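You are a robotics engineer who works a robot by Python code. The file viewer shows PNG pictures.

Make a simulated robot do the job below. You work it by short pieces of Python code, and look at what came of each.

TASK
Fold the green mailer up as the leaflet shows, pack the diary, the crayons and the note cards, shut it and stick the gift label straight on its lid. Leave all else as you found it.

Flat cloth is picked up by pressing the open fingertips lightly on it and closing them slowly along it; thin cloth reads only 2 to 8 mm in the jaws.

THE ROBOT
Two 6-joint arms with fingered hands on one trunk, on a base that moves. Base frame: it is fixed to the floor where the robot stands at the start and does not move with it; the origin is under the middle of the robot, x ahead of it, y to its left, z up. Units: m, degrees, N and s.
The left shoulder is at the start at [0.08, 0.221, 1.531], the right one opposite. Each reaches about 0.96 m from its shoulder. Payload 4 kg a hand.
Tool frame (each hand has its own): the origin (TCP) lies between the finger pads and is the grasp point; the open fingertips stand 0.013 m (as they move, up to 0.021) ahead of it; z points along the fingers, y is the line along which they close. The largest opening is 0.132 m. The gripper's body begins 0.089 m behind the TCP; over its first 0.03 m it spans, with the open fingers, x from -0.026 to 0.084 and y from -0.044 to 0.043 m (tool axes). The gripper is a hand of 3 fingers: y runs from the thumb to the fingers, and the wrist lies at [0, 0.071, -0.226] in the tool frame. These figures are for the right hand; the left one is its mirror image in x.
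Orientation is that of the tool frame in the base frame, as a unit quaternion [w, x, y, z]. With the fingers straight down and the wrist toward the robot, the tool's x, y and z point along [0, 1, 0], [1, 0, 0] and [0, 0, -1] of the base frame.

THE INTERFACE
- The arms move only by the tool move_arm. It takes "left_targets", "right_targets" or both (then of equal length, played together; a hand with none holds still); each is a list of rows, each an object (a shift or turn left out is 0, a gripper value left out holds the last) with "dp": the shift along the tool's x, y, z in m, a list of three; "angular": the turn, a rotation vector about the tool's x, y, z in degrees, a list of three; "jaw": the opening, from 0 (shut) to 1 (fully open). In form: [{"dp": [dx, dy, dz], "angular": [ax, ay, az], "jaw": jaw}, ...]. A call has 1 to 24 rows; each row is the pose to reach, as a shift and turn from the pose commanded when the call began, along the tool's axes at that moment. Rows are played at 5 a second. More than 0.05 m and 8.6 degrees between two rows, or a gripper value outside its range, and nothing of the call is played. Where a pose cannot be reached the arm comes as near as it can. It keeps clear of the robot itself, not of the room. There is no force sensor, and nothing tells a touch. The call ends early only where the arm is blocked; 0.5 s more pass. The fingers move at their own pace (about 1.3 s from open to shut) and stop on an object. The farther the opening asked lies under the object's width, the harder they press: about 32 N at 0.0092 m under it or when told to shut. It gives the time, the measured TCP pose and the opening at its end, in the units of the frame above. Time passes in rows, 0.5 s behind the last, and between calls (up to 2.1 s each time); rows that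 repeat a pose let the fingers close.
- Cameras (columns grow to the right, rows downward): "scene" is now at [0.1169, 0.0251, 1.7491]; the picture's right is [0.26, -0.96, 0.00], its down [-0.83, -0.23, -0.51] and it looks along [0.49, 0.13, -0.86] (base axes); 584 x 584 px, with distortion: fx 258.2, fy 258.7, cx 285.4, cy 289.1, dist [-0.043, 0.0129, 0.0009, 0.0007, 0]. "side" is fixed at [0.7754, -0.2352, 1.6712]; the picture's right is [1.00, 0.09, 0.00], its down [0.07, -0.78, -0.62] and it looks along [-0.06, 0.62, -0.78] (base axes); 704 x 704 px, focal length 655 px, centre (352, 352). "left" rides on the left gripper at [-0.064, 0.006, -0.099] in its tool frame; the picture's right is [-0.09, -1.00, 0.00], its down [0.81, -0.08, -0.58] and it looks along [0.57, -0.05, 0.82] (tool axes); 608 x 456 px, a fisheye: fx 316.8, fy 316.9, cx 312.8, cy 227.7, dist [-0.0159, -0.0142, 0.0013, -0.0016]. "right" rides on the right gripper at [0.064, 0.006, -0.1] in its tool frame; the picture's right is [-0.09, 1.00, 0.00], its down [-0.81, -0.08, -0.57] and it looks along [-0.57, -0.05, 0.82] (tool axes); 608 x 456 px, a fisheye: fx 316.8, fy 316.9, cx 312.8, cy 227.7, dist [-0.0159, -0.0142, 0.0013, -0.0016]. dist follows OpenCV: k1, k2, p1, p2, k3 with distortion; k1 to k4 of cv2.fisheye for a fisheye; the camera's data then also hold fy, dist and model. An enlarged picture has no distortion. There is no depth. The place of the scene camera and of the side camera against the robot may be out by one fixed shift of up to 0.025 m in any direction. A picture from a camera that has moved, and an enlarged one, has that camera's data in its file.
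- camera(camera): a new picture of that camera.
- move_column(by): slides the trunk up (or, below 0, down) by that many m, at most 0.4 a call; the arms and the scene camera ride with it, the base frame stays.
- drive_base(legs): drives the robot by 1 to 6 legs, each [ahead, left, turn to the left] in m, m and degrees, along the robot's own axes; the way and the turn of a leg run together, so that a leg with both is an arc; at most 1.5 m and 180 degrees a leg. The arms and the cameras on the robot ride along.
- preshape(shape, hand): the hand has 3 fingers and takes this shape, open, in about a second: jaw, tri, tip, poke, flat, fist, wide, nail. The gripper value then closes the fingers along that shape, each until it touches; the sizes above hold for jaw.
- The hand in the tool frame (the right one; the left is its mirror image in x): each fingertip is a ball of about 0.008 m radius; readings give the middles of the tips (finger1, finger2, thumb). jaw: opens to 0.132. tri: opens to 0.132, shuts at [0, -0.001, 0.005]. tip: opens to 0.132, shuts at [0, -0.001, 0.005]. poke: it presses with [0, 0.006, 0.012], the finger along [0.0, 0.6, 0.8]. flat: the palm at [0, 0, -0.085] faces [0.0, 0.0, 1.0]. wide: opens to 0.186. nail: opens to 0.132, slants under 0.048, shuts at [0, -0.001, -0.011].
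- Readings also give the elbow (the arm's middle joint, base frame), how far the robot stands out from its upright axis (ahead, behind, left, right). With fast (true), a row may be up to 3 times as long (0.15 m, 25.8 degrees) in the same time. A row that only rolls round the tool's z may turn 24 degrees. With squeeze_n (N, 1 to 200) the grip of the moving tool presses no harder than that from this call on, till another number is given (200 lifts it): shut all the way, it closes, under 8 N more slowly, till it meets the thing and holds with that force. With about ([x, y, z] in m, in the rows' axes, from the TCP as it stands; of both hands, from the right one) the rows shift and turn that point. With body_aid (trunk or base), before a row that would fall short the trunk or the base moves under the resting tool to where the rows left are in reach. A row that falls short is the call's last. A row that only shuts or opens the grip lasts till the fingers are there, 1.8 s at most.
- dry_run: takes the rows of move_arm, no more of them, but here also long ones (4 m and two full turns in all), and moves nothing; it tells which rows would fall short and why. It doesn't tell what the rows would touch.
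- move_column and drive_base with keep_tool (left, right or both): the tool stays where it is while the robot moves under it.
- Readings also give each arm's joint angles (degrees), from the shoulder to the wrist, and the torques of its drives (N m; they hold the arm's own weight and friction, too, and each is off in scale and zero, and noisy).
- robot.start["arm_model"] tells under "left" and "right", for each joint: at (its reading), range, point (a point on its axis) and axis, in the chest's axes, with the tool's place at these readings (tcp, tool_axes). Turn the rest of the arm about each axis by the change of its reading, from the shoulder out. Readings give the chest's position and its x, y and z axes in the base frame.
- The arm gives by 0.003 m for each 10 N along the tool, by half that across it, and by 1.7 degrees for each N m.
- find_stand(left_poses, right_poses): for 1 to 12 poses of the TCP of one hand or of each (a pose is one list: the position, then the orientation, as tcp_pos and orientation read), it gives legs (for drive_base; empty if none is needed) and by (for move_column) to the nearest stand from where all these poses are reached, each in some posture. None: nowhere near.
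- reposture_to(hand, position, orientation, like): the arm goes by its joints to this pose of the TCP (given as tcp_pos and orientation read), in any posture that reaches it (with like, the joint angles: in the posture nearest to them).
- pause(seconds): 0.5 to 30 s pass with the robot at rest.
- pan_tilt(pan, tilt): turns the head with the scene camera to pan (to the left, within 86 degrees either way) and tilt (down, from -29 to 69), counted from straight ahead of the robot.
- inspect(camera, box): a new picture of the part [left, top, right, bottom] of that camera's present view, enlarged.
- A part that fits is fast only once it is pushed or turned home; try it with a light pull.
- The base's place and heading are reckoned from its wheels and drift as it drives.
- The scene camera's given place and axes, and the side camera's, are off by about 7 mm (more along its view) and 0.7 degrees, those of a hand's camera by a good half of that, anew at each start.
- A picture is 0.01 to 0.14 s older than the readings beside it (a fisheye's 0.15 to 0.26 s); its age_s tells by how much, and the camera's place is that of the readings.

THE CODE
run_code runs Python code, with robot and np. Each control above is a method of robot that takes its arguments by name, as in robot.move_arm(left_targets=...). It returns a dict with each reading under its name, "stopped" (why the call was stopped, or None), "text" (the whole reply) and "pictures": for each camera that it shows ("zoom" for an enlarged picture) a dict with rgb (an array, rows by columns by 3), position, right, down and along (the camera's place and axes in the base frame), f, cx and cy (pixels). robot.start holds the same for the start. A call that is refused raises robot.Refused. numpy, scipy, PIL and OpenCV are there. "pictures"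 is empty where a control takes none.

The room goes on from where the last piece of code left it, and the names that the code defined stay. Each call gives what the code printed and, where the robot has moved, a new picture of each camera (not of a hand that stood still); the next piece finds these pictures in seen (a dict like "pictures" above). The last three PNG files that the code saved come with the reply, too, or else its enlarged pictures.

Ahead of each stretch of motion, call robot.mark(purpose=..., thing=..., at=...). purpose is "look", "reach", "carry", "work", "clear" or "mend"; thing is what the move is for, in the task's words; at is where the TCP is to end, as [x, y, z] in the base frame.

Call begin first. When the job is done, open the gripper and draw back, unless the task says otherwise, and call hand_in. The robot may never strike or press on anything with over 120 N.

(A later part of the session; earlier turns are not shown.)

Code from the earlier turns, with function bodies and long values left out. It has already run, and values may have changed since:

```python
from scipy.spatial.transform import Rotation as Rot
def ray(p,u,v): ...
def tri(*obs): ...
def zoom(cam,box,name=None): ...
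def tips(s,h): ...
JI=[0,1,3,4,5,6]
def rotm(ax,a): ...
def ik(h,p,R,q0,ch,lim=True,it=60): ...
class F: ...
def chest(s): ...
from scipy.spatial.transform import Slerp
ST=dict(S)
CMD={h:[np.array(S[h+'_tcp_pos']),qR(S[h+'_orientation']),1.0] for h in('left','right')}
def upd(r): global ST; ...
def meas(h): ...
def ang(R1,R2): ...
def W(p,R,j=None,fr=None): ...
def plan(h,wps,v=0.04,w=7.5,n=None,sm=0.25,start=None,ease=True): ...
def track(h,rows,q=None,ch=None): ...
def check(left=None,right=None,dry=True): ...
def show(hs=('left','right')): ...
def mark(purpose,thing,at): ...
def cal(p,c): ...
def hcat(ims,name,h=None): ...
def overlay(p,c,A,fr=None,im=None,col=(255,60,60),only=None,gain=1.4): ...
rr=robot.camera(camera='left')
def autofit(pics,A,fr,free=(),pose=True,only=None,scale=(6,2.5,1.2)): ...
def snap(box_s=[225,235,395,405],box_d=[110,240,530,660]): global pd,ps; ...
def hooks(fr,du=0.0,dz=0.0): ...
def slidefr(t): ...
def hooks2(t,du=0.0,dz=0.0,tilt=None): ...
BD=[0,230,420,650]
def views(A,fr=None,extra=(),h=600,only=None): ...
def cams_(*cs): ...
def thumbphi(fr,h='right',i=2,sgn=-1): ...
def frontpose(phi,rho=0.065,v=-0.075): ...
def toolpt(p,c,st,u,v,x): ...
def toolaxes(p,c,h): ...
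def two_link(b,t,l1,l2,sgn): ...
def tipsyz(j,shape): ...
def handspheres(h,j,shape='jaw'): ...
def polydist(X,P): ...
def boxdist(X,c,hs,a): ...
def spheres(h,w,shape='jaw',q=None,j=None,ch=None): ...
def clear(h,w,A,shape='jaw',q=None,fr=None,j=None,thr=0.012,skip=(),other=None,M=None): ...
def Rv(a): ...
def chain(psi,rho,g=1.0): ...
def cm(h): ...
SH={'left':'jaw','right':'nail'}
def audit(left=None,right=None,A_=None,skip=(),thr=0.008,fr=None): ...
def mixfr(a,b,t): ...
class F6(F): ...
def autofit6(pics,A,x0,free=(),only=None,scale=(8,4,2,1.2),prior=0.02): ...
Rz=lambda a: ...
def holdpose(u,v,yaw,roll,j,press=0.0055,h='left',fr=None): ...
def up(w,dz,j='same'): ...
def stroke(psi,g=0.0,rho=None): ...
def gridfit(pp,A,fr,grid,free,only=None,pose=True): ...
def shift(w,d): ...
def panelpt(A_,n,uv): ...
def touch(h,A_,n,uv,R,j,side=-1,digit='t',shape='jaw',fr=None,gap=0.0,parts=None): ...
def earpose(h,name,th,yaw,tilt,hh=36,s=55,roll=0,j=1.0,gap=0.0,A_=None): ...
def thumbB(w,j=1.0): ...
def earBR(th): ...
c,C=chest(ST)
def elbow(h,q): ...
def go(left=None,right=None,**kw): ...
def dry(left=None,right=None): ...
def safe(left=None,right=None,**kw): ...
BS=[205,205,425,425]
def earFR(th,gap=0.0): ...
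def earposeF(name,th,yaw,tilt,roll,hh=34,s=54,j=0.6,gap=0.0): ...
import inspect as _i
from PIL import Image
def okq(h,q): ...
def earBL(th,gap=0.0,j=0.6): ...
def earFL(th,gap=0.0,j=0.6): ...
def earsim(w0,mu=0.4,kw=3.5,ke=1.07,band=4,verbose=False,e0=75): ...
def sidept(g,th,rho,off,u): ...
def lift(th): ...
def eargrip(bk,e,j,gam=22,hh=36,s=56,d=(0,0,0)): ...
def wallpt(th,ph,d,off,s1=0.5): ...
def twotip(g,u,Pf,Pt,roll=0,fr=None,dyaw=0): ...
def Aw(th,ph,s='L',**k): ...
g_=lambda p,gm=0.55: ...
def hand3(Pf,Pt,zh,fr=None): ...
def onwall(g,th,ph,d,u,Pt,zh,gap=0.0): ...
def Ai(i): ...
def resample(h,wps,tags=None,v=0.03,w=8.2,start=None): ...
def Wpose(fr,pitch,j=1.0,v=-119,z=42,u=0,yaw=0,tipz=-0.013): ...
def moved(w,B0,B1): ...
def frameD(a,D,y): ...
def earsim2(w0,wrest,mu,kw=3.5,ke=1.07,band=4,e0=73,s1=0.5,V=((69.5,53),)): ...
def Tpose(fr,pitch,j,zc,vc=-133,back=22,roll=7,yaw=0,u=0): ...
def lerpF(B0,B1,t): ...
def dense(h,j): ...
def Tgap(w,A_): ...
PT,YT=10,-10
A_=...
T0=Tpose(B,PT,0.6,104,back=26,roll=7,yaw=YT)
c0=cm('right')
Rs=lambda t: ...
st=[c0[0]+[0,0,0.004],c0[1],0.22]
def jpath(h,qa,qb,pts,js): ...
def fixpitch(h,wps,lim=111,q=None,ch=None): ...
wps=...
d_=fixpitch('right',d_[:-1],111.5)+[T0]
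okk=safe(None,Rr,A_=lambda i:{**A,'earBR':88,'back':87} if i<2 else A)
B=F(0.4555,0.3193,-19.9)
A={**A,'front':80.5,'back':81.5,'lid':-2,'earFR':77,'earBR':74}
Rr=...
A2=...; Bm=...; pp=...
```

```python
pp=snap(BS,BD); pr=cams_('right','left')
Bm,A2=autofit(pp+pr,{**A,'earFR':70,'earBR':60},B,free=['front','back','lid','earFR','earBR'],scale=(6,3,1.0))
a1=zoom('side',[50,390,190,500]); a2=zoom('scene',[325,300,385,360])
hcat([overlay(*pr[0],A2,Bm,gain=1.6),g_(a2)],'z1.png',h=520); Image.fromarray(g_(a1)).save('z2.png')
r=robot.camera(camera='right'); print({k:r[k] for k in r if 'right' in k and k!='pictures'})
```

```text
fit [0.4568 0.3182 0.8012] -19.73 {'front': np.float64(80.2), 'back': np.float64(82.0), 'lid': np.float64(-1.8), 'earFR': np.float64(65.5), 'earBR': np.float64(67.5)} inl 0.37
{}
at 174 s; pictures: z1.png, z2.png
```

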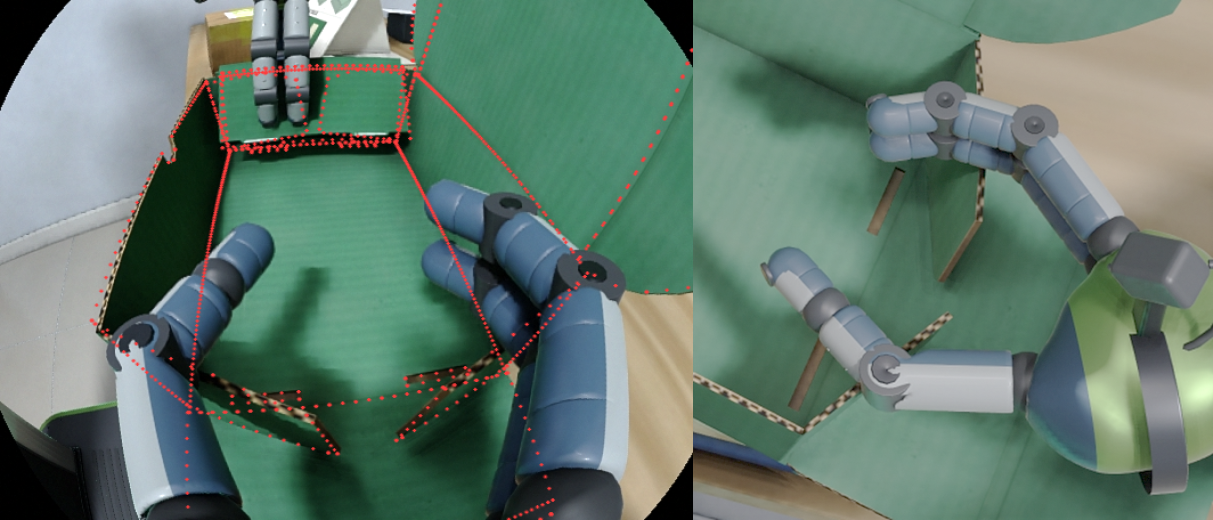

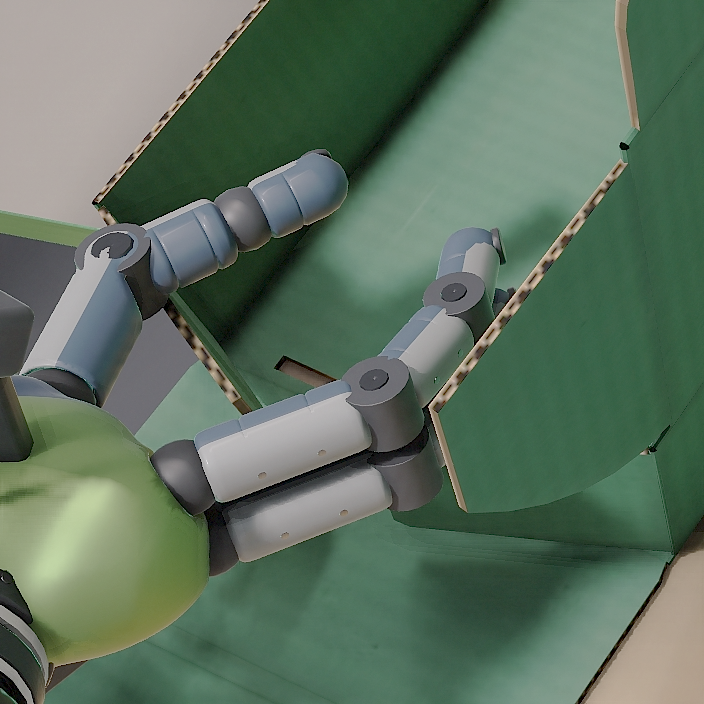

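```python
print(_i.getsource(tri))
sc=a2['rgb'].shape[0]/520
qs,qd=cal(a2,'scene'),cal(a1,'side')
for n,s,d in(('thumb pip',(193,368),(112,246)),('finger pip',(342,124),(374,378)),('finger dip',(251,101),(455,291))):
    X=tri([(qs,np.array(s)*sc),(qd,np.array(d,float))]); X=X[0] if isinstance(X,tuple) else X
    print(n,(B.inv(X)*1000).round(1),'tool',((X-meas('right')[0])@meas('right')[1]*1000).round(1))
nm,C,rr=handspheres('right',0.32); print(np.c_[C*1000,rr*1000][:17].round())
A_={**A2}; print(Tgap(cm('right'),A_),Tgap.at); print(ST['right_fingertips'])
```

```text
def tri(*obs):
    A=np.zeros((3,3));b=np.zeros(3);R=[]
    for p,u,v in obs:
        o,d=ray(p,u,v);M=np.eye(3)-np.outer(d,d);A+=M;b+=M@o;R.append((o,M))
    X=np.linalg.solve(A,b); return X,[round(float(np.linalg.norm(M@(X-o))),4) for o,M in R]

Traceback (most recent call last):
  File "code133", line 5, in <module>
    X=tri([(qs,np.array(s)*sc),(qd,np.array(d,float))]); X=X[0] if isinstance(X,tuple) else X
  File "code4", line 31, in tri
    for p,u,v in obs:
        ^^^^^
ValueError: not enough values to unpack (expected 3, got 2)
at 174 s; pictures: none, as the robot has not moved
```

```python
for n,s,d in(('thumb pip',(193,368),(112,246)),('finger pip',(342,124),(374,378)),('finger dip',(251,101),(455,291))):
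    X,e=tri((qs,s[0]*sc,s[1]*sc),(qd,*d))
    print(n,(B.inv(X)*1000).round(1),'tool',((X-meas('right')[0])@meas('right')[1]*1000).round(1),e)
X,e=tri((qs,110*sc,432*sc),(qd,97,203)); print('front top corner',(B.inv(X)*1000).round(1),e)
nm,C,rr=handspheres('right',0.32); print(np.c_[C*1000,rr*1000][:17].round())
print(Tgap(cm('right'),A2),Tgap.at); print(ST['right_fingertips'])
```

```text
thumb pip [ -62.3 -143.3   95.2] tool [ 11.  -55.2 -46.3] [0.0011, 0.0011]
finger pip [  43.2 -155.   121.1] tool [ 22.   53.4 -44.2] [0.0012, 0.0012]
finger dip [  40.6 -121.5  111.9] tool [ 20.   44.7 -10.5] [0.001, 0.001]
front top corner [ -91.2 -126.5   73.5] [0.0008, 0.0008]
[[  0. -30.   4.   9.]
 [  0. -36.  -9.   9.]
 [  0. -41. -22.  10.]
 [  0. -47. -35.  11.]
 [  0. -52. -48.  12.]
 [  0. -52. -48.  11.]
 [  0. -44. -62.  11.]
 [  0. -37. -77.  11.]
 [  0. -29. -92.  11.]
 [ 12.  29.   5.   8.]
 [ 12.  38.  -6.   8.]
 [ 12.  47. -17.  10.]
 [ 12.  48. -33.   9.]
 [ 12.  50. -49.  11.]
 [ 12.  43. -63.  10.]
 [ 12.  36. -78.  10.]
 [ 12.  29. -93.  10.]]
[-6.57389412 -4.49510177] {'thumb': array([ -52., -143.,   83.]), 'fing': array([  47., -141.,   83.])}
[[0.0119, 0.017, 0.0005], [-0.0124, 0.0164, 0.0025], [-0.0002, -0.014, -0.0018]]
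at 174 s; pictures: none, as the robot has not moved
```

```python
B=F(0.4565,0.3185,-19.75); A={**A,'front':80.2,'back':82,'earFR':69,'earBR':70}
zhT=(B.R.T@cm('right')[1])[:,2]
def Tp(half,v,zf,zt,dv=6):
    return hand3((half+1,v-dv,zf+11.7),(-half,v+dv,zt),zhT)
KT=[(34,-116,82,87,5),(42,-124,86,89,4),(43,-125,84.5,87,4),(39,-124,81,83.5,4),(34,-123,78,80.5,4),(29.5,-122,75.3,77.8,3),(25.5,-121,73.3,75.8,3)]
Rr=[Tp(*k) for k in KT]; print([round(w[2],3) for w in Rr],[round(ang(a[1],b[1]),1) for a,b in zip([cm('right')]+Rr,Rr)]); check(None,Rr,dry=False)
print(Tgap(Rr[2],A),Tgap.at,Tgap(Rr[-1],{**A,'front':90,'back':90}),Tgap.at)
```

```text
[0.402, 0.522, 0.537, 0.477, 0.402, 0.333, 0.273] [np.float64(3.1), np.float64(2.9), np.float64(0.2), np.float64(0.8), np.float64(1.2), np.float64(1.4), np.float64(1.6)]
right 7 rows; min margin -2 err 0.0 min elbow 52.0 max step 4.0 end [  16.   11.   53.   60. -113.  -37.]
[ 1.63615998 -0.07288882] {'thumb': array([ -39., -140.,   78.]), 'fing': array([  36., -138.,   77.])} [-4.15088432 -3.45098115] {'thumb': array([ -39., -140.,   78.]), 'fing': array([  36., -138.,   77.])}
at 174 s; pictures: none, as the robot has not moved
```

```python
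KT=[(34,-115,82,87),(42,-122,86,89),(43,-122,84.5,87),(39,-121.5,81,83.5),(34,-121,78,80.5),(29.5,-120.5,75.3,77.8),(25.5,-120,73.3,75.8)]
Rr=[Tp(*k,dv=k[0]*0.17) for k in KT]; check(None,Rr,dry=False); print(Tgap(Rr[2],A),Tgap.at)
if dry(None,Rr):
    mark('mend','ears of the green mailer',Rr[-1][0]); r=go(None,Rr); show(['left'])
    pp=snap(BS,BD); pr=cams_('right','left')
    for b0 in(84,89): Bm,A2=autofit(pp+pr,{**A,'front':b0,'back':b0,'lid':0},B,free=['front','back','lid','earFR','earBR'],scale=(4,2,1.0))
    hcat([overlay(*pp[0],A2,Bm),overlay(*pr[0],A2,Bm,gain=1.6)],'z1.png',h=560)
```

```text
right 7 rows; min margin 1 err 0.0 min elbow 55.0 max step 3.0 end [  16.    9.   55.   62. -111.  -36.]
[ 2.30289832 -0.2295302 ] {'thumb': array([ -53., -139.,   91.]), 'fing': array([  46., -137.,   86.])}
right B [  -1.5 -124.4   84.4] err(mm,B) [-1.6  0.5  3.1] ang 0.66 open 0.0302 q [  16.    9.   55.   62. -111.  -35.] tq [-0.2  9.8  6.3 -0.6  0.8  0. ]
   tips B [[13.5, -123.2, 98.5], [16.5, -127.1, 74.6], [-16.1, -122.9, 81.8]]
left B [-27.5 115.4  49.8] err(mm,B) [-1.4  0.3 -1.7] ang 0.17 open 0.0446 q [-12.  10.  81. -26. -90. -92.] tq [ 1.4 11.4  9.8  0.  -0.1  0. ]
   tips B [[-39.7, 75.2, 54.3], [-15.5, 74.0, 54.3], [-27.4, 133.1, 40.8]]
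fit [0.4576 0.3175 0.8012] -20.51 {'front': np.float64(77.8), 'back': np.float64(84.5), 'lid': np.float64(-5.1), 'earFR': np.float64(66.3), 'earBR': np.float64(66.9)} inl 0.36
fit [0.4559 0.3184 0.8012] -19.88 {'front': np.float64(79.5), 'back': np.float64(82.6), 'lid': np.float64(7.6), 'earFR': np.float64(67.7), 'earBR': np.float64(64.5)} inl 0.35
at 177 s; pictures: scene, right, side, z1.png
```

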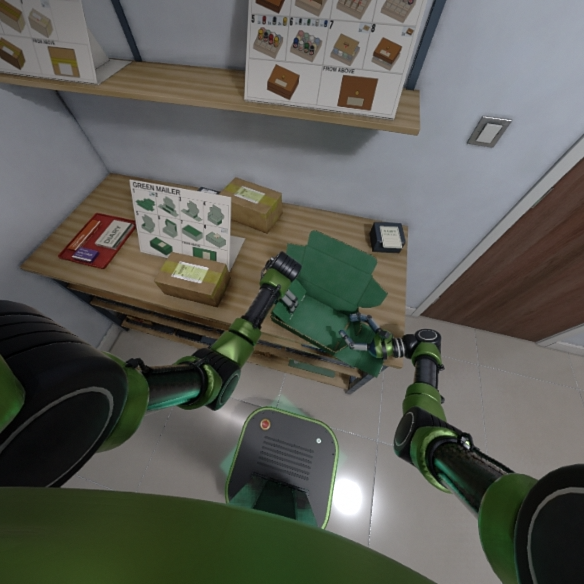

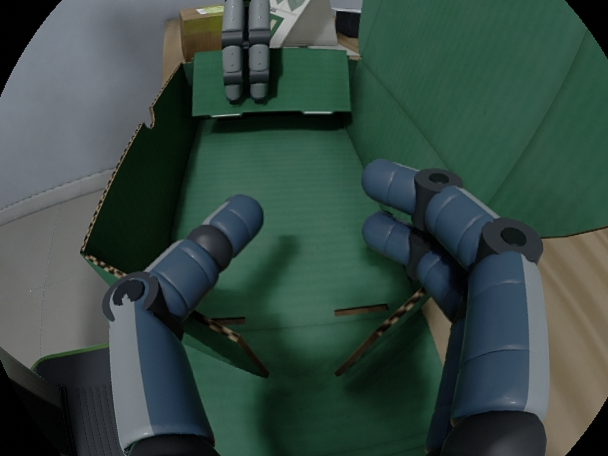

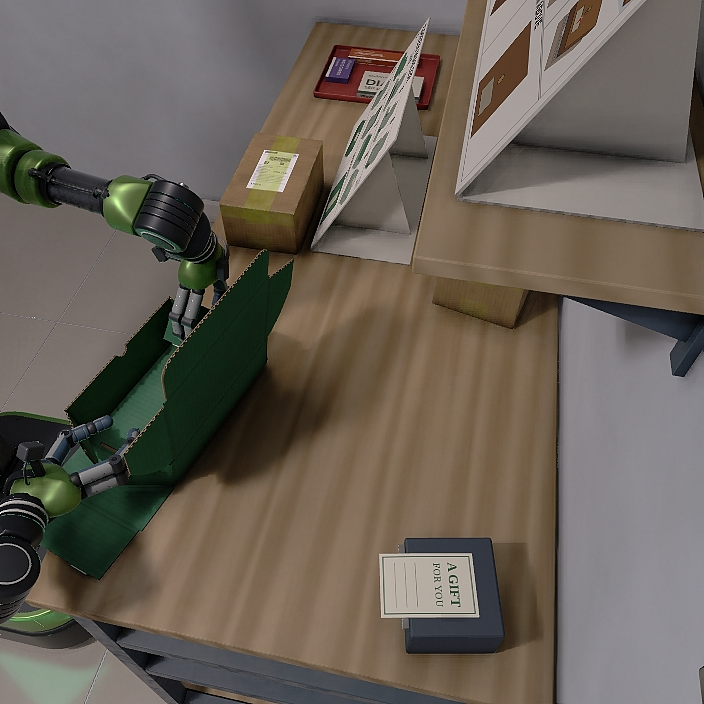

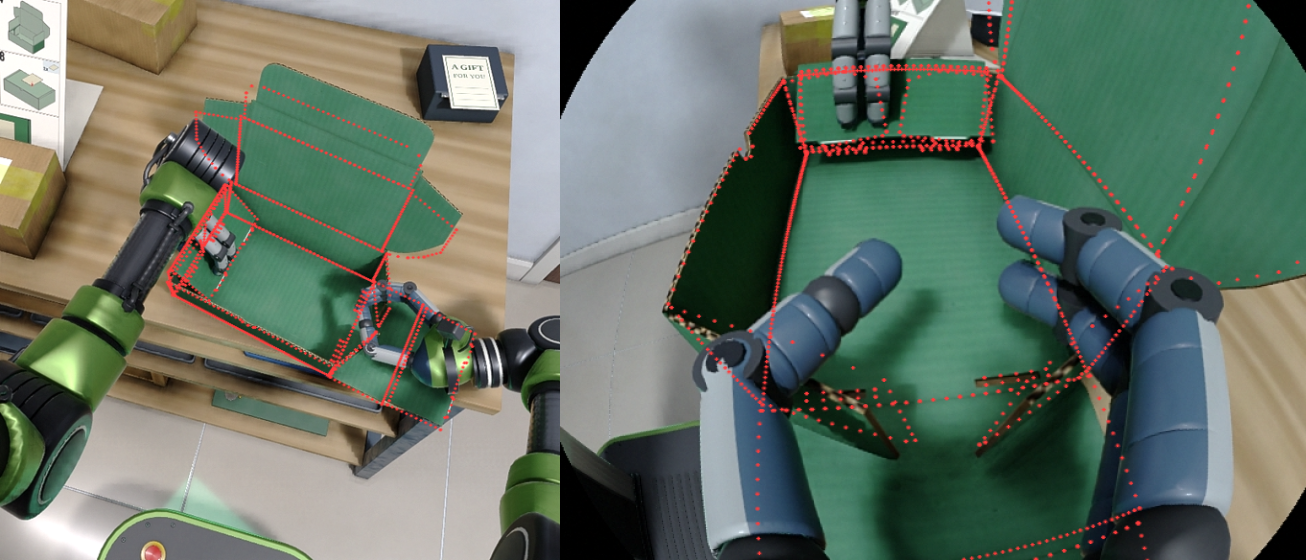

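```python
B=F(0.4562,0.3183,-19.85); A={**A,'front':80,'back':82,'lid':-2,'earFR':68,'earBR':68}
for pitch in(16,20,24,28):
    for v in(-175,-120):
        w=Wpose(B,pitch,v=v,z=45); q,e=ik('right',w[0],w[1],ST['right_joint angles'],chest(ST),lim=False); print(pitch,v,q[JI].round(),round(e,4))
print(ST['right_fingertips'])
```

```text
16 -175 [  19.   32.   11.   46. -109.  -50.] 0.0015
16 -120 [  12.   31.   13.   52. -106.  -45.] 0.0003
20 -175 [  19.   23.   32.   47. -114.  -39.] 0.0
20 -120 [  11.   23.   32.   53. -110.  -34.] 0.0
24 -175 [  18.   19.   40.   47. -116.  -33.] 0.0
24 -120 [  11.   19.   40.   52. -111.  -28.] 0.0
28 -175 [  17.   17.   46.   46. -116.  -28.] 0.0
28 -120 [  10.   17.   46.   51. -111.  -23.] 0.0
[[0.012, 0.0167, 0.0015], [-0.0124, 0.0164, 0.0025], [-0.0003, -0.0148, -0.0008]]
at 177 s; pictures: none, as the robot has not moved
```

```python
c0=cm('right'); Wb=Wpose(B,20,v=-160,z=47,yaw=-3); print((B.inv(Wb[0])*1000).round(),ang(c0[1],Wb[1]))
slw=Slerp([0,1],Rot.from_matrix([c0[1],Wb[1]]))
pb=B.inv(Wb[0]); Rr=[[c0[0]+[0,0,0.009],c0[1],0.36]]+[[B.P(np.array(p)/1000),slw(t).as_matrix(),j] for p,t,j in(((0,-136,95),0.05,0.5),((0,-150,90),0.2,0.65),((0,-157,78),0.45,0.8),((0,-156,62),0.7,0.95),((0,-151,49),0.92,1.0))]+[Wb]
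okk=safe(None,Rr); print(okk,[round(q[5]) for q,e in track('right',Rr)])
if okk:
    mark('mend','front and back wall of the green mailer',Wb[0]); r=go(None,Rr)
    r=upd(robot.preshape(shape='wide',hand='right')); SH['right']='jaw'; print(r['stopped'],ST['right_fingertips'],ST['right_opening']); show()
    pp=snap(BS,BD); pr=cams_('right','left'); Bm,A2=autofit(pp+pr,A,B,free=['front','back','lid','earFR','earBR'],scale=(4,2,1.0))
    hcat([overlay(*pp[0],A2,Bm),overlay(*pr[0],A2,Bm,gain=1.6)],'z1.png',h=560)
```

```text
[   1. -148.   43.] 15.088270503826305
right 7 rows; min margin -2 err 0.0 min elbow 38.0 max step 6.0 end [  17.   19.   38.   52. -114.  -34.]
  near (mm,row): {'r:fing/earBR': (1, 0), 'r:thumb/earFR': (-2, 0), 'r:ftip/earBR': (3, 1), 'r:ttip/earFR': (-6, 2)}
  LIMIT right
False [-112, -114, -116, -117, -116, -115, -114]
at 177 s; pictures: none, as the robot has not moved
```

```python
Wb=Wpose(B,20,v=-168,z=48,yaw=-6); slw=Slerp([0,1],Rot.from_matrix([c0[1],Wb[1]])); print((B.inv(Wb[0])*1000).round())
Rr=[[c0[0]+[0,0,0.011],c0[1],0.36]]+[[B.P(np.array(p)/1000),slw(t).as_matrix(),j] for p,t,j in(((0,-141,97),0.05,0.5),((0,-158,95),0.2,0.65),((0,-167,82),0.45,0.8),((1,-166,63),0.7,0.95),((1,-160,49),0.92,1.0))]
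Rr=fixpitch('right',Rr,112.5)+[Wb]
okk=safe(None,Rr); print(okk,[round(q[5]) for q,e in track('right',Rr)])
if okk:
    mark('mend','front and back wall of the green mailer',Wb[0]); r=go(None,Rr)
    r=upd(robot.preshape(shape='wide',hand='right')); print(r['stopped'],ST['right_fingertips'],ST['right_opening']); show()
    pp=snap(BS,BD); pr=cams_('right','left'); Bm,A2=autofit(pp+pr,A,B,free=['front','back','lid','earFR','earBR'],scale=(4,2,1.0))
    hcat([overlay(*pp[0],A2,Bm),overlay(*pr[0],A2,Bm,gain=1.6)],'z1.png',h=560)
```

```text
[   1. -156.   44.]
right 7 rows; min margin 1 err 0.0 min elbow 43.0 max step 8.0 end [  19.   16.   43.   53. -114.  -31.]
  near (mm,row): {'r:fing/earBR': (3, 0), 'r:thumb/earFR': (0, 0), 'r:ftip/earBR': (6, 1), 'r:ttip/earFR': (-5, 2)}
  LIMIT right
False [-112, -112, -112, -112, -112, -112, -114]
at 177 s; pictures: none, as the robot has not moved
```

```python
Wb=Wpose(B,18,v=-166,z=48,yaw=-8); slw=Slerp([0,1],Rot.from_matrix([c0[1],Wb[1]]))
Rr=[[c0[0]+[0,0,0.012],c0[1],0.36]]+[[B.P(np.array(p)/1000),slw(t).as_matrix(),j] for p,t,j in(((0,-142,101),0.05,0.5),((0,-161,101),0.2,0.65),((0,-170,85),0.45,0.8),((1,-167,64),0.7,0.95),((1,-159,49),0.92,1.0))]
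Rr=fixpitch('right',Rr,112.8)+[Wb]
okk=safe(None,Rr); print(okk,[round(q[5]) for q,e in track('right',Rr)])
if okk:
    mark('mend','front and back wall of the green mailer',Wb[0]); r=go(None,Rr)
    r=upd(robot.preshape(shape='wide',hand='right')); print(r['stopped'],ST['right_fingertips'],ST['right_opening']); show()
    pp=snap(BS,BD); pr=cams_('right','left'); Bm,A2=autofit(pp+pr,A,B,free=['front','back','lid','earFR','earBR'],scale=(4,2,1.0))
    hcat([overlay(*pp[0],A2,Bm),overlay(*pr[0],A2,Bm,gain=1.6)],'z1.png',h=560)
```

```text
right 7 rows; min margin 2 err 0.0 min elbow 42.0 max step 9.0 end [  19.   16.   42.   55. -113.  -32.]
  near (mm,row): {'r:fing/earBR': (4, 0), 'r:thumb/earFR': (1, 0), 'r:ttip/earFR': (-1, 6)}
True [-112, -113, -112, -112, -112, -113, -113]
right B [  -0.6 -154.1   44.1] err(mm,B) [-2.3 -0.3  0.1] ang 0.18 open 0.1316 q [  19.   16.   42.   55. -112.  -33.] tq [-0.8 11.5  6.4  0.4 -0.5 -0.2]
   tips B [[73.0, -155.7, 54.2], [72.8, -162.9, 31.1], [-76.0, -139.4, 42.3]]
None [[0.0116, 0.1012, -0.0121], [-0.0121, 0.1024, -0.0119], [-0.0003, -0.1016, -0.0142]] 0.1859
left B [-25.6 115.5  50.7] err(mm,B) [ 0.5  0.1 -0.8] ang 0.15 open 0.0424 q [-12.  10.  81. -26. -90. -92.] tq [ 2.4 11.4  8.6 -0.1  0.1  0.3]
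   tips B [[-37.1, 76.3, 56.5], [-12.8, 73.4, 56.6], [-25.7, 131.9, 42.2]]
right B [   1.5 -154.9   44.3] err(mm,B) [-0.2 -1.1  0.3] ang 0.43 open 0.1859 q [  19.   16.   42.   55. -112.  -33.] tq [-0.4 11.4  6.2  0.5 -0.6 -0.2]
   tips B [[100.4, -177.2, 59.7], [100.7, -184.5, 37.1], [-101.0, -153.8, 47.8]]
fit [0.435  0.3195 0.8012] -29.23 {'front': np.float64(81.9), 'back': np.float64(84.4), 'lid': np.float64(-4.8), 'earFR': np.float64(69.4), 'earBR': np.float64(57.2)} inl 0.37
at 180 s; pictures: scene, right, side, z1.png
```

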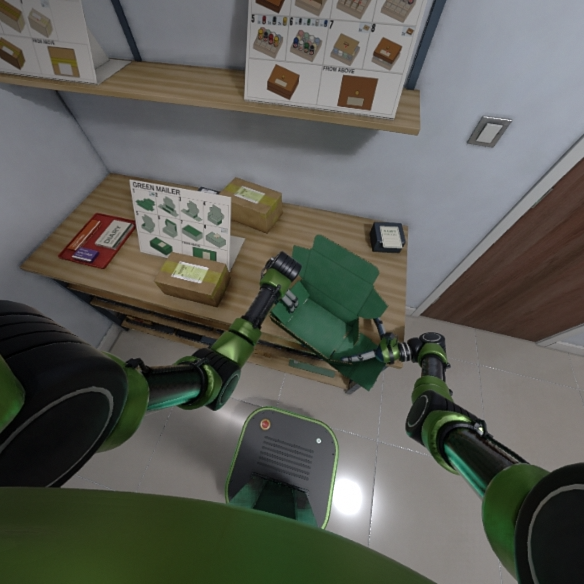

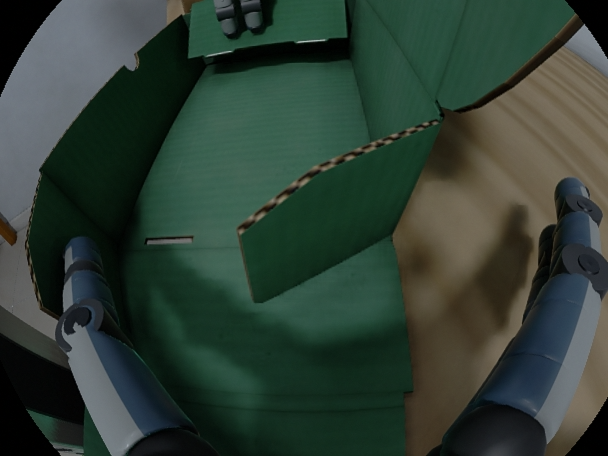

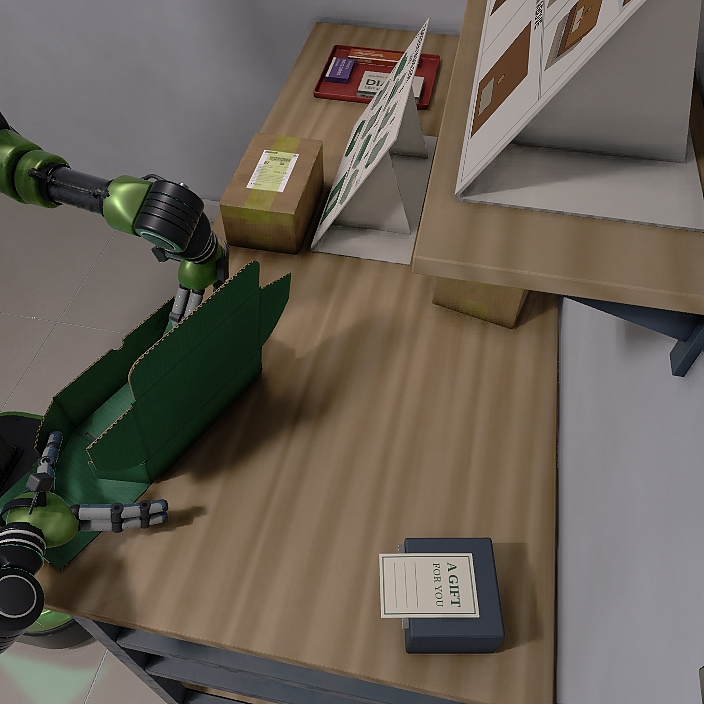

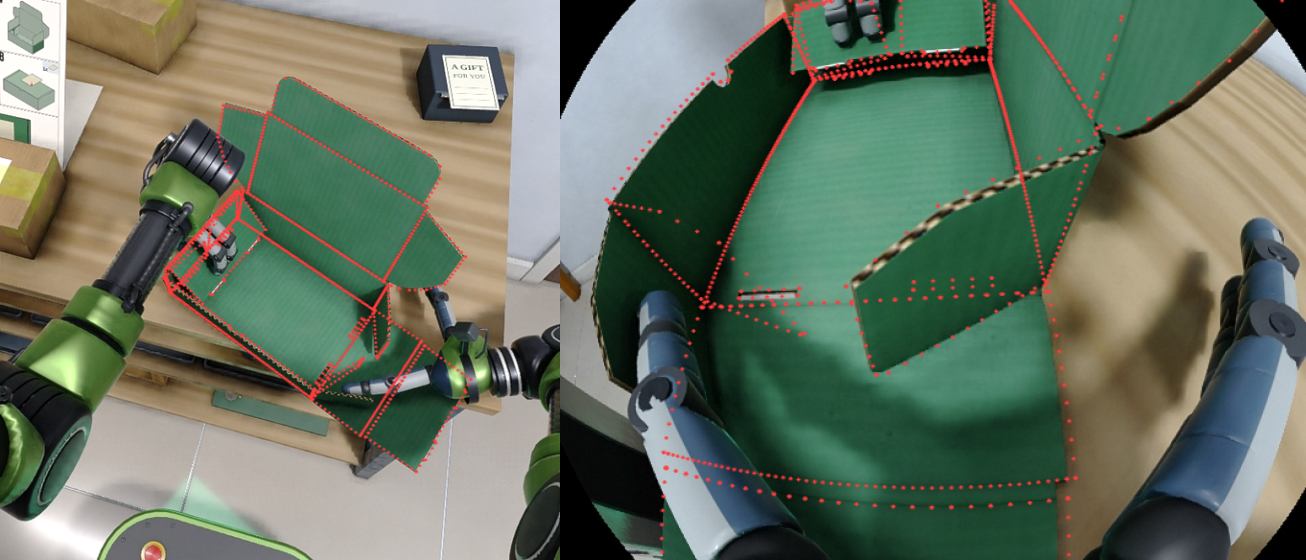

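```python
B=F(0.435,0.3195,-29.2); Bm,A2=autofit(pp+pr,{**A,'earFR':22,'earBR':58,'back':82},B,free=['front','back','earFR','earBR'],scale=(4,2,1.0)); B=Bm
CMD['right'][2]=1.0
print((B.inv(tips(ST,'right'))*1000).round(1),(B.R.T@cm('right')[1]).round(2))
for v,u,z in((-175,50,52),(-200,52,58),(-214,45,60),(-212,20,56),(-195,2,50),(-160,0,46),(-120,0,45)):
    w=Wpose(B,18,v=v,z=z,u=u); q,e=ik('right',w[0],w[1],ST['right_joint angles'],chest(ST),lim=False); print(v,u,q[JI].round(),round(e,4),elbow('right',q).round(2))
```

```text
fit [0.4343 0.3195 0.8012] -29.55 {'front': np.float64(82.9), 'back': np.float64(82.1), 'earFR': np.float64(29.9), 'earBR': np.float64(56.6)} inl 0.38
[[ 148.5 -148.    59.7]
 [ 150.  -155.1   37.1]
 [ -54.  -158.9   47.8]] [[-0.01  1.   -0.03]
 [ 0.31  0.03  0.95]
 [ 0.95  0.   -0.31]]
-175 50 [  22.   13.   47.   55. -115.  -31.] 0.0 [ 0.19 -0.27 -0.36]
-200 52 [  26.   13.   49.   53. -118.  -32.] 0.0 [ 0.19 -0.28 -0.36]
-214 45 [  28.   11.   51.   52. -120.  -32.] 0.0 [ 0.17 -0.27 -0.36]
-212 20 [  28.    7.   56.   52. -121.  -31.] 0.0 [ 0.15 -0.26 -0.37]
-195 2 [  25.    4.   58.   54. -119.  -30.] 0.0 [ 0.14 -0.25 -0.37]
-160 0 [  20.    5.   57.   58. -114.  -28.] 0.0 [ 0.14 -0.25 -0.37]
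-120 0 [  13.    6.   56.   62. -109.  -25.] 0.0 [ 0.15 -0.24 -0.37]
at 180 s; pictures: none, as the robot has not moved
```

```python
TW=np.array([0,-0.1016,-0.0142]); FW=np.array([0.012,0.1018,-0.012])
def Wp(Pt,pitch=18,yaw=0,roll=0,fr=None):
    p=np.radians(pitch); zz=np.array([0,np.cos(p),-np.sin(p)]); y=np.array([1.,0,0]); R=rotm([0,0,1],np.radians(yaw))@np.c_[np.cross(y,zz),y,zz]@rotm([0,0,1],np.radians(roll))
    return W(np.array(Pt)/1000-R@TW,R,None,fr)
KW=[((-50,-158,58),18,-2,2.5),((-46,-158,76),18,-3,6),((-47,-159,90),18,-4,9),((-62,-160,90),18,-5,9),((-84,-158,74),18,-5,6),((-99,-153,56),18,-4,2),((-102,-146,48),18,-2,0),((-102,-141,47),18,-1,0)]
Rr=[Wp(*k) for k in KW]
print([(B.inv(w[0]+w[1]@FW)*1000).round().tolist() for w in Rr],[round(q[5]) for q,e in track('right',Rr)]); check(None,Rr,dry=False)
```

```text
[[154.0, -162.0, 60.0], [157.0, -169.0, 66.0], [155.0, -177.0, 70.0], [140.0, -182.0, 70.0], [119.0, -177.0, 64.0], [104.0, -164.0, 60.0], [101.0, -147.0, 59.0], [101.0, -139.0, 58.0]] [-113, -115, -116, -116, -115, -113, -112, -111]
right 8 rows; min margin -1 err 0.0 min elbow 48.0 max step 6.0 end [  17.    4.   58.   60. -111.  -26.]
at 180 s; pictures: none, as the robot has not moved
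```

```python
KW=[((-50,-158,58),16,-3,2.5),((-46,-158,76),13,-5,6),((-47,-159,90),11,-7,9),((-62,-160,90),10,-7,9),((-84,-158,74),10,-6,6),((-99,-154,57),11,-4,2),((-103,-148,49),12,-2,0),((-103,-144,48),12,-1,0)]
Rr=[Wp(*k) for k in KW]
print([(B.inv(w[0]+w[1]@FW)*1000).round().tolist() for w in Rr],[round(q[5]) for q,e in track('right',Rr)]); check(None,Rr,dry=False)
if dry(None,Rr):
    mark('mend','front and back wall of the green mailer',Rr[-1][0]); r=go(None,Rr); show(['left'])
    pp=snap(BS,BD); pr=cams_('right','left'); Bm,A2=autofit(pp+pr,{**A,'earFR':62,'earBR':60},B,free=['front','back','lid','earFR','earBR'],scale=(8,4,2,1.0))
    hcat([overlay(*pp[0],A2,Bm),overlay(*pr[0],A2,Bm,gain=1.6)],'z1.png',h=560)
```

```text
[[154.0, -166.0, 60.0], [157.0, -176.0, 66.0], [154.0, -185.0, 70.0], [139.0, -186.0, 70.0], [118.0, -179.0, 64.0], [104.0, -165.0, 61.0], [100.0, -150.0, 60.0], [100.0, -143.0, 59.0]] [-113, -115, -116, -117, -115, -114, -113, -112]
right 8 rows; min margin -2 err 0.0 min elbow 46.0 max step 5.0 end [  18.    7.   51.   62. -112.  -33.]
DRY: right hand would fall short: row 4 (row 4: joint 5 at its end (1 is at the shoulder); short by 0.015 m and 1.0 degrees; another posture of the arm reaches the last pose; with body_aid the robot looks for a place from which the rows are in reach)
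right fingertips at the last pose, as now bent (base frame): [[0.45, 0.146, 0.862], [0.447, 0.141, 0.839], [0.271, 0.246, 0.851]]
at 180 s; pictures: scene, side
```

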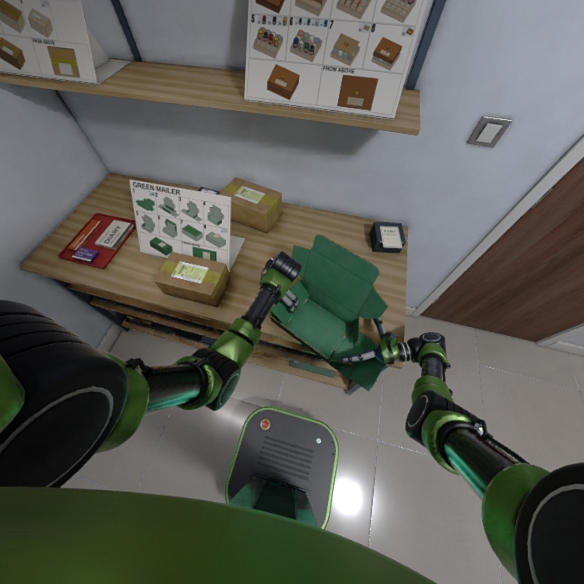

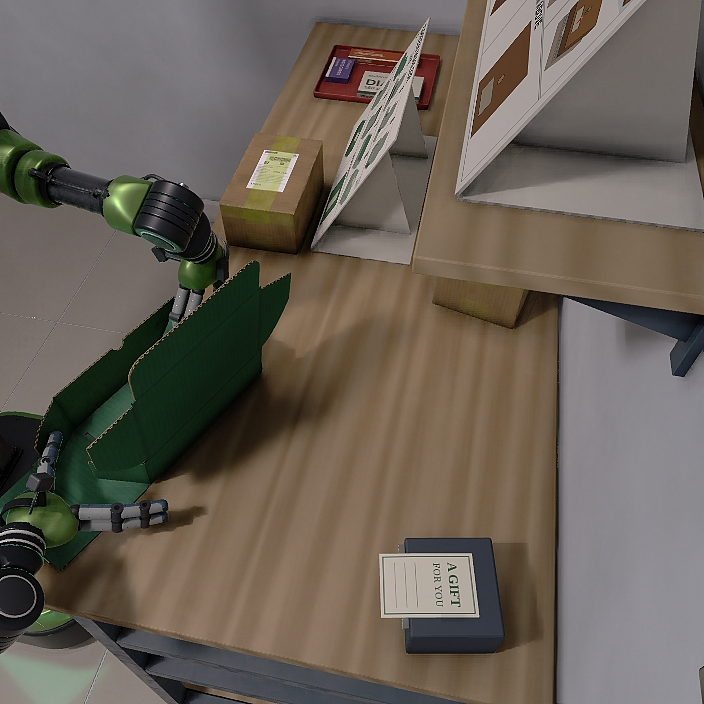

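```python
KW=[((-50,-157,58),17,-3,0),((-46,-156,76),15,-6,0),((-47,-156,90),14,-8,0),((-62,-157,90),14,-8,0),((-84,-156,74),14,-7,0),((-99,-153,57),14,-5,0),((-103,-148,49),14,-2.5,0),((-103,-144,48),14,-1,0)]
Rr=[Wp(*k) for k in KW]
print([(B.inv(w[0]+w[1]@FW)*1000).round().tolist() for w in Rr],[round(q[5]) for q,e in track('right',Rr)]); check(None,Rr,dry=False)
if dry(None,Rr):
    mark('mend','front and back wall of the green mailer',Rr[-1][0]); r=go(None,Rr); show(['left'])
    pp=snap(BS,BD); pr=cams_('right','left'); Bm,A2=autofit(pp+pr,{**A,'earFR':62,'earBR':60},B,free=['front','back','lid','earFR','earBR'],scale=(8,4,2,1.0))
    hcat([overlay(*pp[0],A2,Bm),overlay(*pr[0],A2,Bm,gain=1.6)],'z1.png',h=560)
```

```text
[[153.0, -162.0, 69.0], [157.0, -172.0, 87.0], [155.0, -179.0, 101.0], [140.0, -180.0, 101.0], [118.0, -176.0, 85.0], [104.0, -166.0, 68.0], [100.0, -152.0, 60.0], [100.0, -143.0, 59.0]] [-113, -114, -114, -115, -114, -113, -112, -112]
right 8 rows; min margin 0 err 0.0 min elbow 50.0 max step 8.0 end [  18.    6.   53.   61. -112.  -31.]
right B [  -2.5 -132.4   46.1] err(mm,B) [-1.3 -0.4  1.5] ang 0.3 open 0.1859 q [  18.    6.   52.   61. -112.  -32.] tq [-0.8  9.4  5.8  0.5 -0.6 -0.2]
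   tips B [[99.4, -143.8, 60.1], [99.2, -149.1, 36.6], [-105.9, -145.3, 50.2]]
left B [-25.1 119.2  50.7] err(mm,B) [ 0.4  0.2 -0.8] ang 0.15 open 0.0424 q [-12.  10.  81. -26. -90. -92.] tq [ 2.5 11.8  8.  -0.1 -0.1  0.2]
   tips B [[-29.8, 78.6, 56.5], [-5.4, 79.9, 56.6], [-27.9, 135.4, 42.2]]
fit [0.4342 0.3198 0.8012] -29.38 {'front': np.float64(81.0), 'back': np.float64(82.8), 'lid': np.float64(-2.9), 'earFR': np.float64(57.0), 'earBR': np.float64(57.5)} inl 0.39
at 182 s; pictures: scene, right, side, z1.png
```

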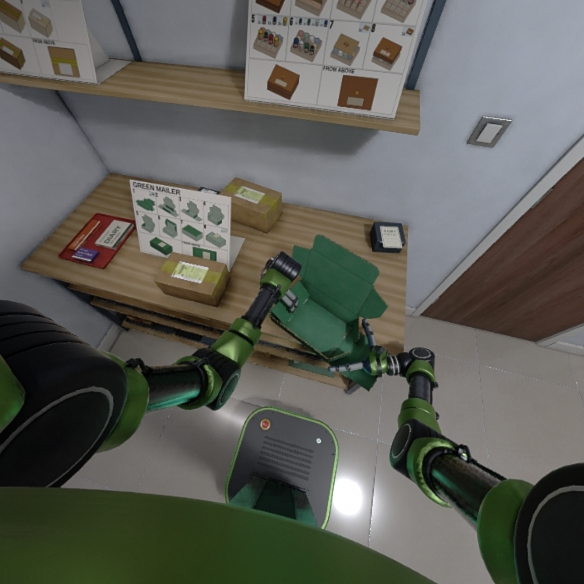

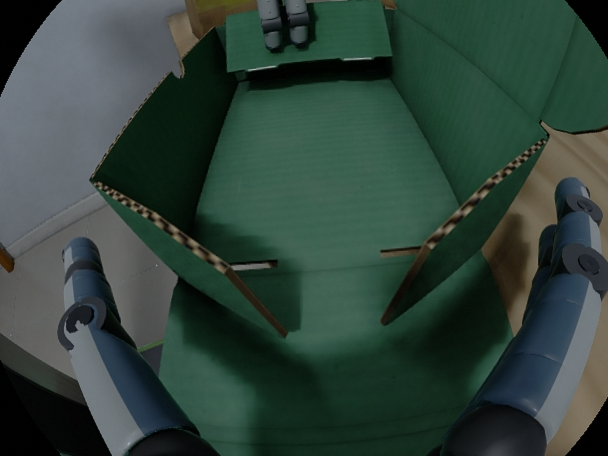

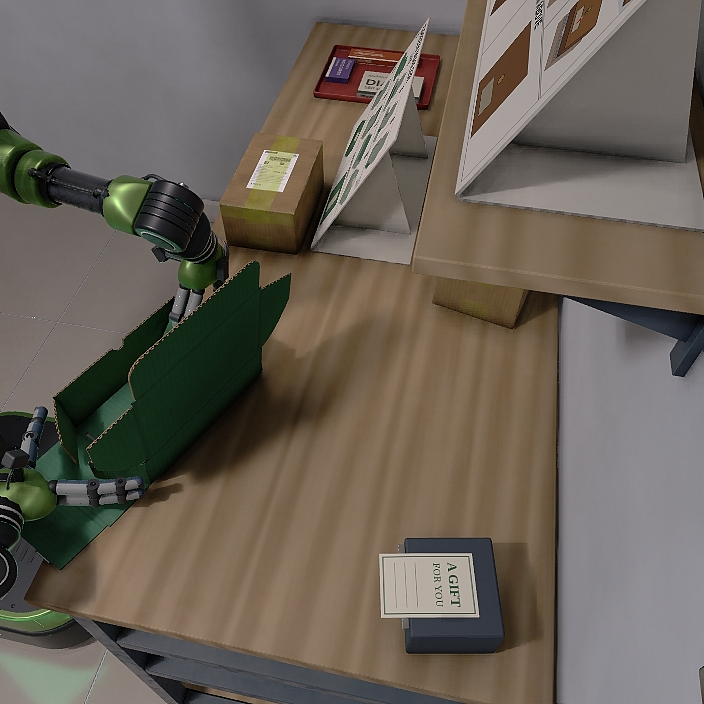

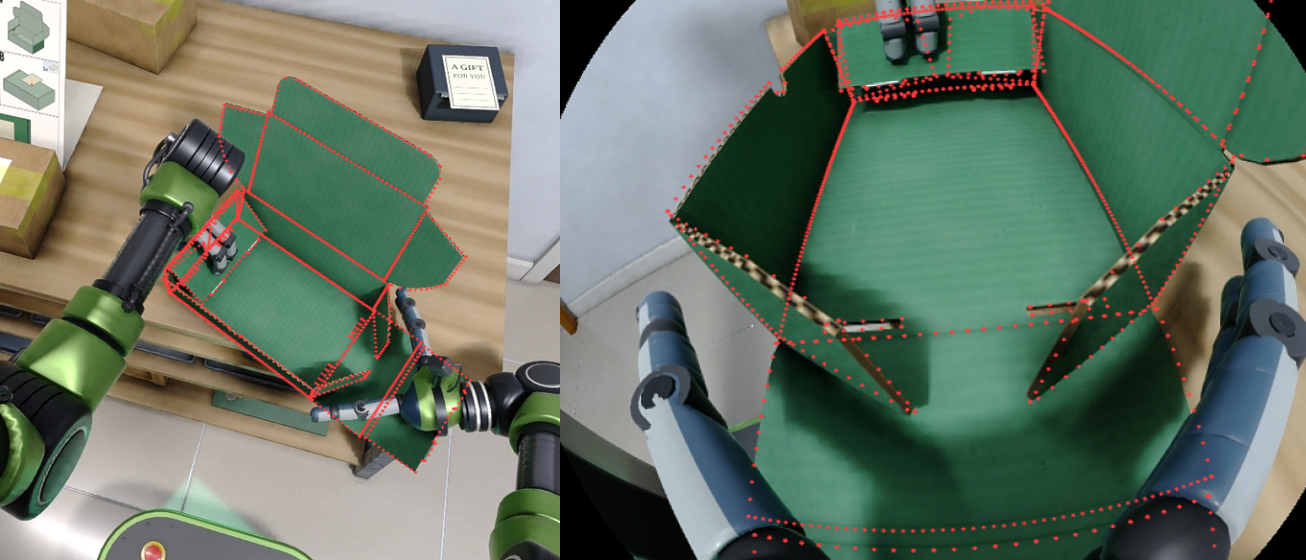

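```python
B=F(0.4342,0.3198,-29.4); A={**A,'front':80.5,'back':82.5,'lid':-2.5,'earFR':57,'earBR':57.5}
qr=cal(*pr[0]); p0,R0=meas('right')
def toolpt(q,u,v,x,p0,R0):
    o,d=ray(q,u,v); o=(o-p0)@R0; d=d@R0; return o+d*(x/1000-o[0])/d[0]
for n,u,v,x in(('t pip',80,320,11),('f pip',585,258,22),('f dip',581,204,20),('t tip',80,254,0),('f tip',572,193,12)):
    print(n,(toolpt(qr,u,v,x,p0,R0)*1000).round(1))
print(B.inv(tips(ST,'left'))*1000)
```

```text
t pip [ 11.  -64.3 -56.9]
f pip [ 22.   61.1 -57.7]
f dip [ 20.   82.4 -33.2]
t tip [   0.  -103.7  -13.4]
f tip [ 12.   98.8 -13.7]
[[-29.36519826  78.53635598  56.486497  ]
 [ -4.92702186  79.74241294  56.59119174]
 [-27.34697659 135.25900142  42.23173374]]
at 182 s; pictures: none, as the robot has not moved
```

```python
wl=twotip(1,-19,wallpt(90,131,47,9.4,0.4),(136.0,29)); print(ang(wl[1],cm('left')[1]),wl[2],cm('left')[2])
KW=[((-101,-135,48),14,-0.3,0),((-100.4,-127,48),14,0,0),((-100.4,-122,48),14,0,0),((-100.4,-118.5,48),14,0,0),((-100.4,-117,48),14,0,0)]
Rr=[Wp(*k) for k in KW]; print((B.inv(Rr[-1][0]+Rr[-1][1]@FW)*1000).round(1))
Lr=plan('left',[wl],n=3,ease=False); Lr=[[p,R,wl[2]] for p,R,j in Lr]
check(Lr,Rr,dry=False)
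if dry(Lr,Rr):
    mark('mend','front and back wall of the green mailer',Rr[-1][0]); r=go(Lr,Rr)
    pp=snap(BS,BD); pr=cams_('right','left')
    for b0 in(84,88): Bm,A2=autofit(pp+pr,{**A,'front':b0,'back':b0,'lid':-1},B,free=['front','back','lid','earFR','earBR'],scale=(4,2,1.0))
    hcat([overlay(*pp[0],A2,Bm),overlay(*pr[0],A2,Bm,gain=1.6)],'z1.png',h=560)
```

```text
15.133045978730516 0.3530136329823655 0.3277283404505806
[ 103.  -112.    59.1]
left 3 rows; min margin 26 err 0.0 min elbow 78.0 max step 5.0 end [  -7.   12.   78.  -13.  -86. -106.]
right 5 rows; min margin 4 err 0.0 min elbow 51.0 max step 2.0 end [  13.    8.   51.   64. -109.  -30.]
left B [-19.3 111.5  47.2] err(mm,B) [-0.3  2.2 -0.6] ang 0.47 open 0.0447 q [  -7.   12.   77.  -13.  -85. -106.] tq [-3.8 10.7  8.   1.8 -0.   0.3]
   tips B [[-31.3, 71.7, 60.5], [-7.6, 75.8, 59.3], [-19.0, 131.0, 32.4]]
right B [  -1.5 -106.2   45.8] err(mm,B) [-2.7 -3.   1.2] ang 0.33 open 0.1834 q [  14.    8.   50.   63. -109.  -31.] tq [-3.8 10.7  6.6  1.1 -0.4 -0.3]
   tips B [[101.1, -116.0, 60.0], [100.4, -121.2, 36.0], [-101.3, -118.9, 50.2]]
fit [0.436  0.3177 0.8012] -29.66 {'front': np.float64(82.8), 'back': np.float64(86.8), 'lid': np.float64(-1.5), 'earFR': np.float64(60.8), 'earBR': np.float64(62.3)} inl 0.38
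fit [0.436  0.3177 0.8012] -29.67 {'front': np.float64(82.6), 'back': np.float64(86.9), 'lid': np.float64(-1.6), 'earFR': np.float64(60.8), 'earBR': np.float64(62.3)} inl 0.38
at 185 s; pictures: scene, right, left, side, z1.png
```

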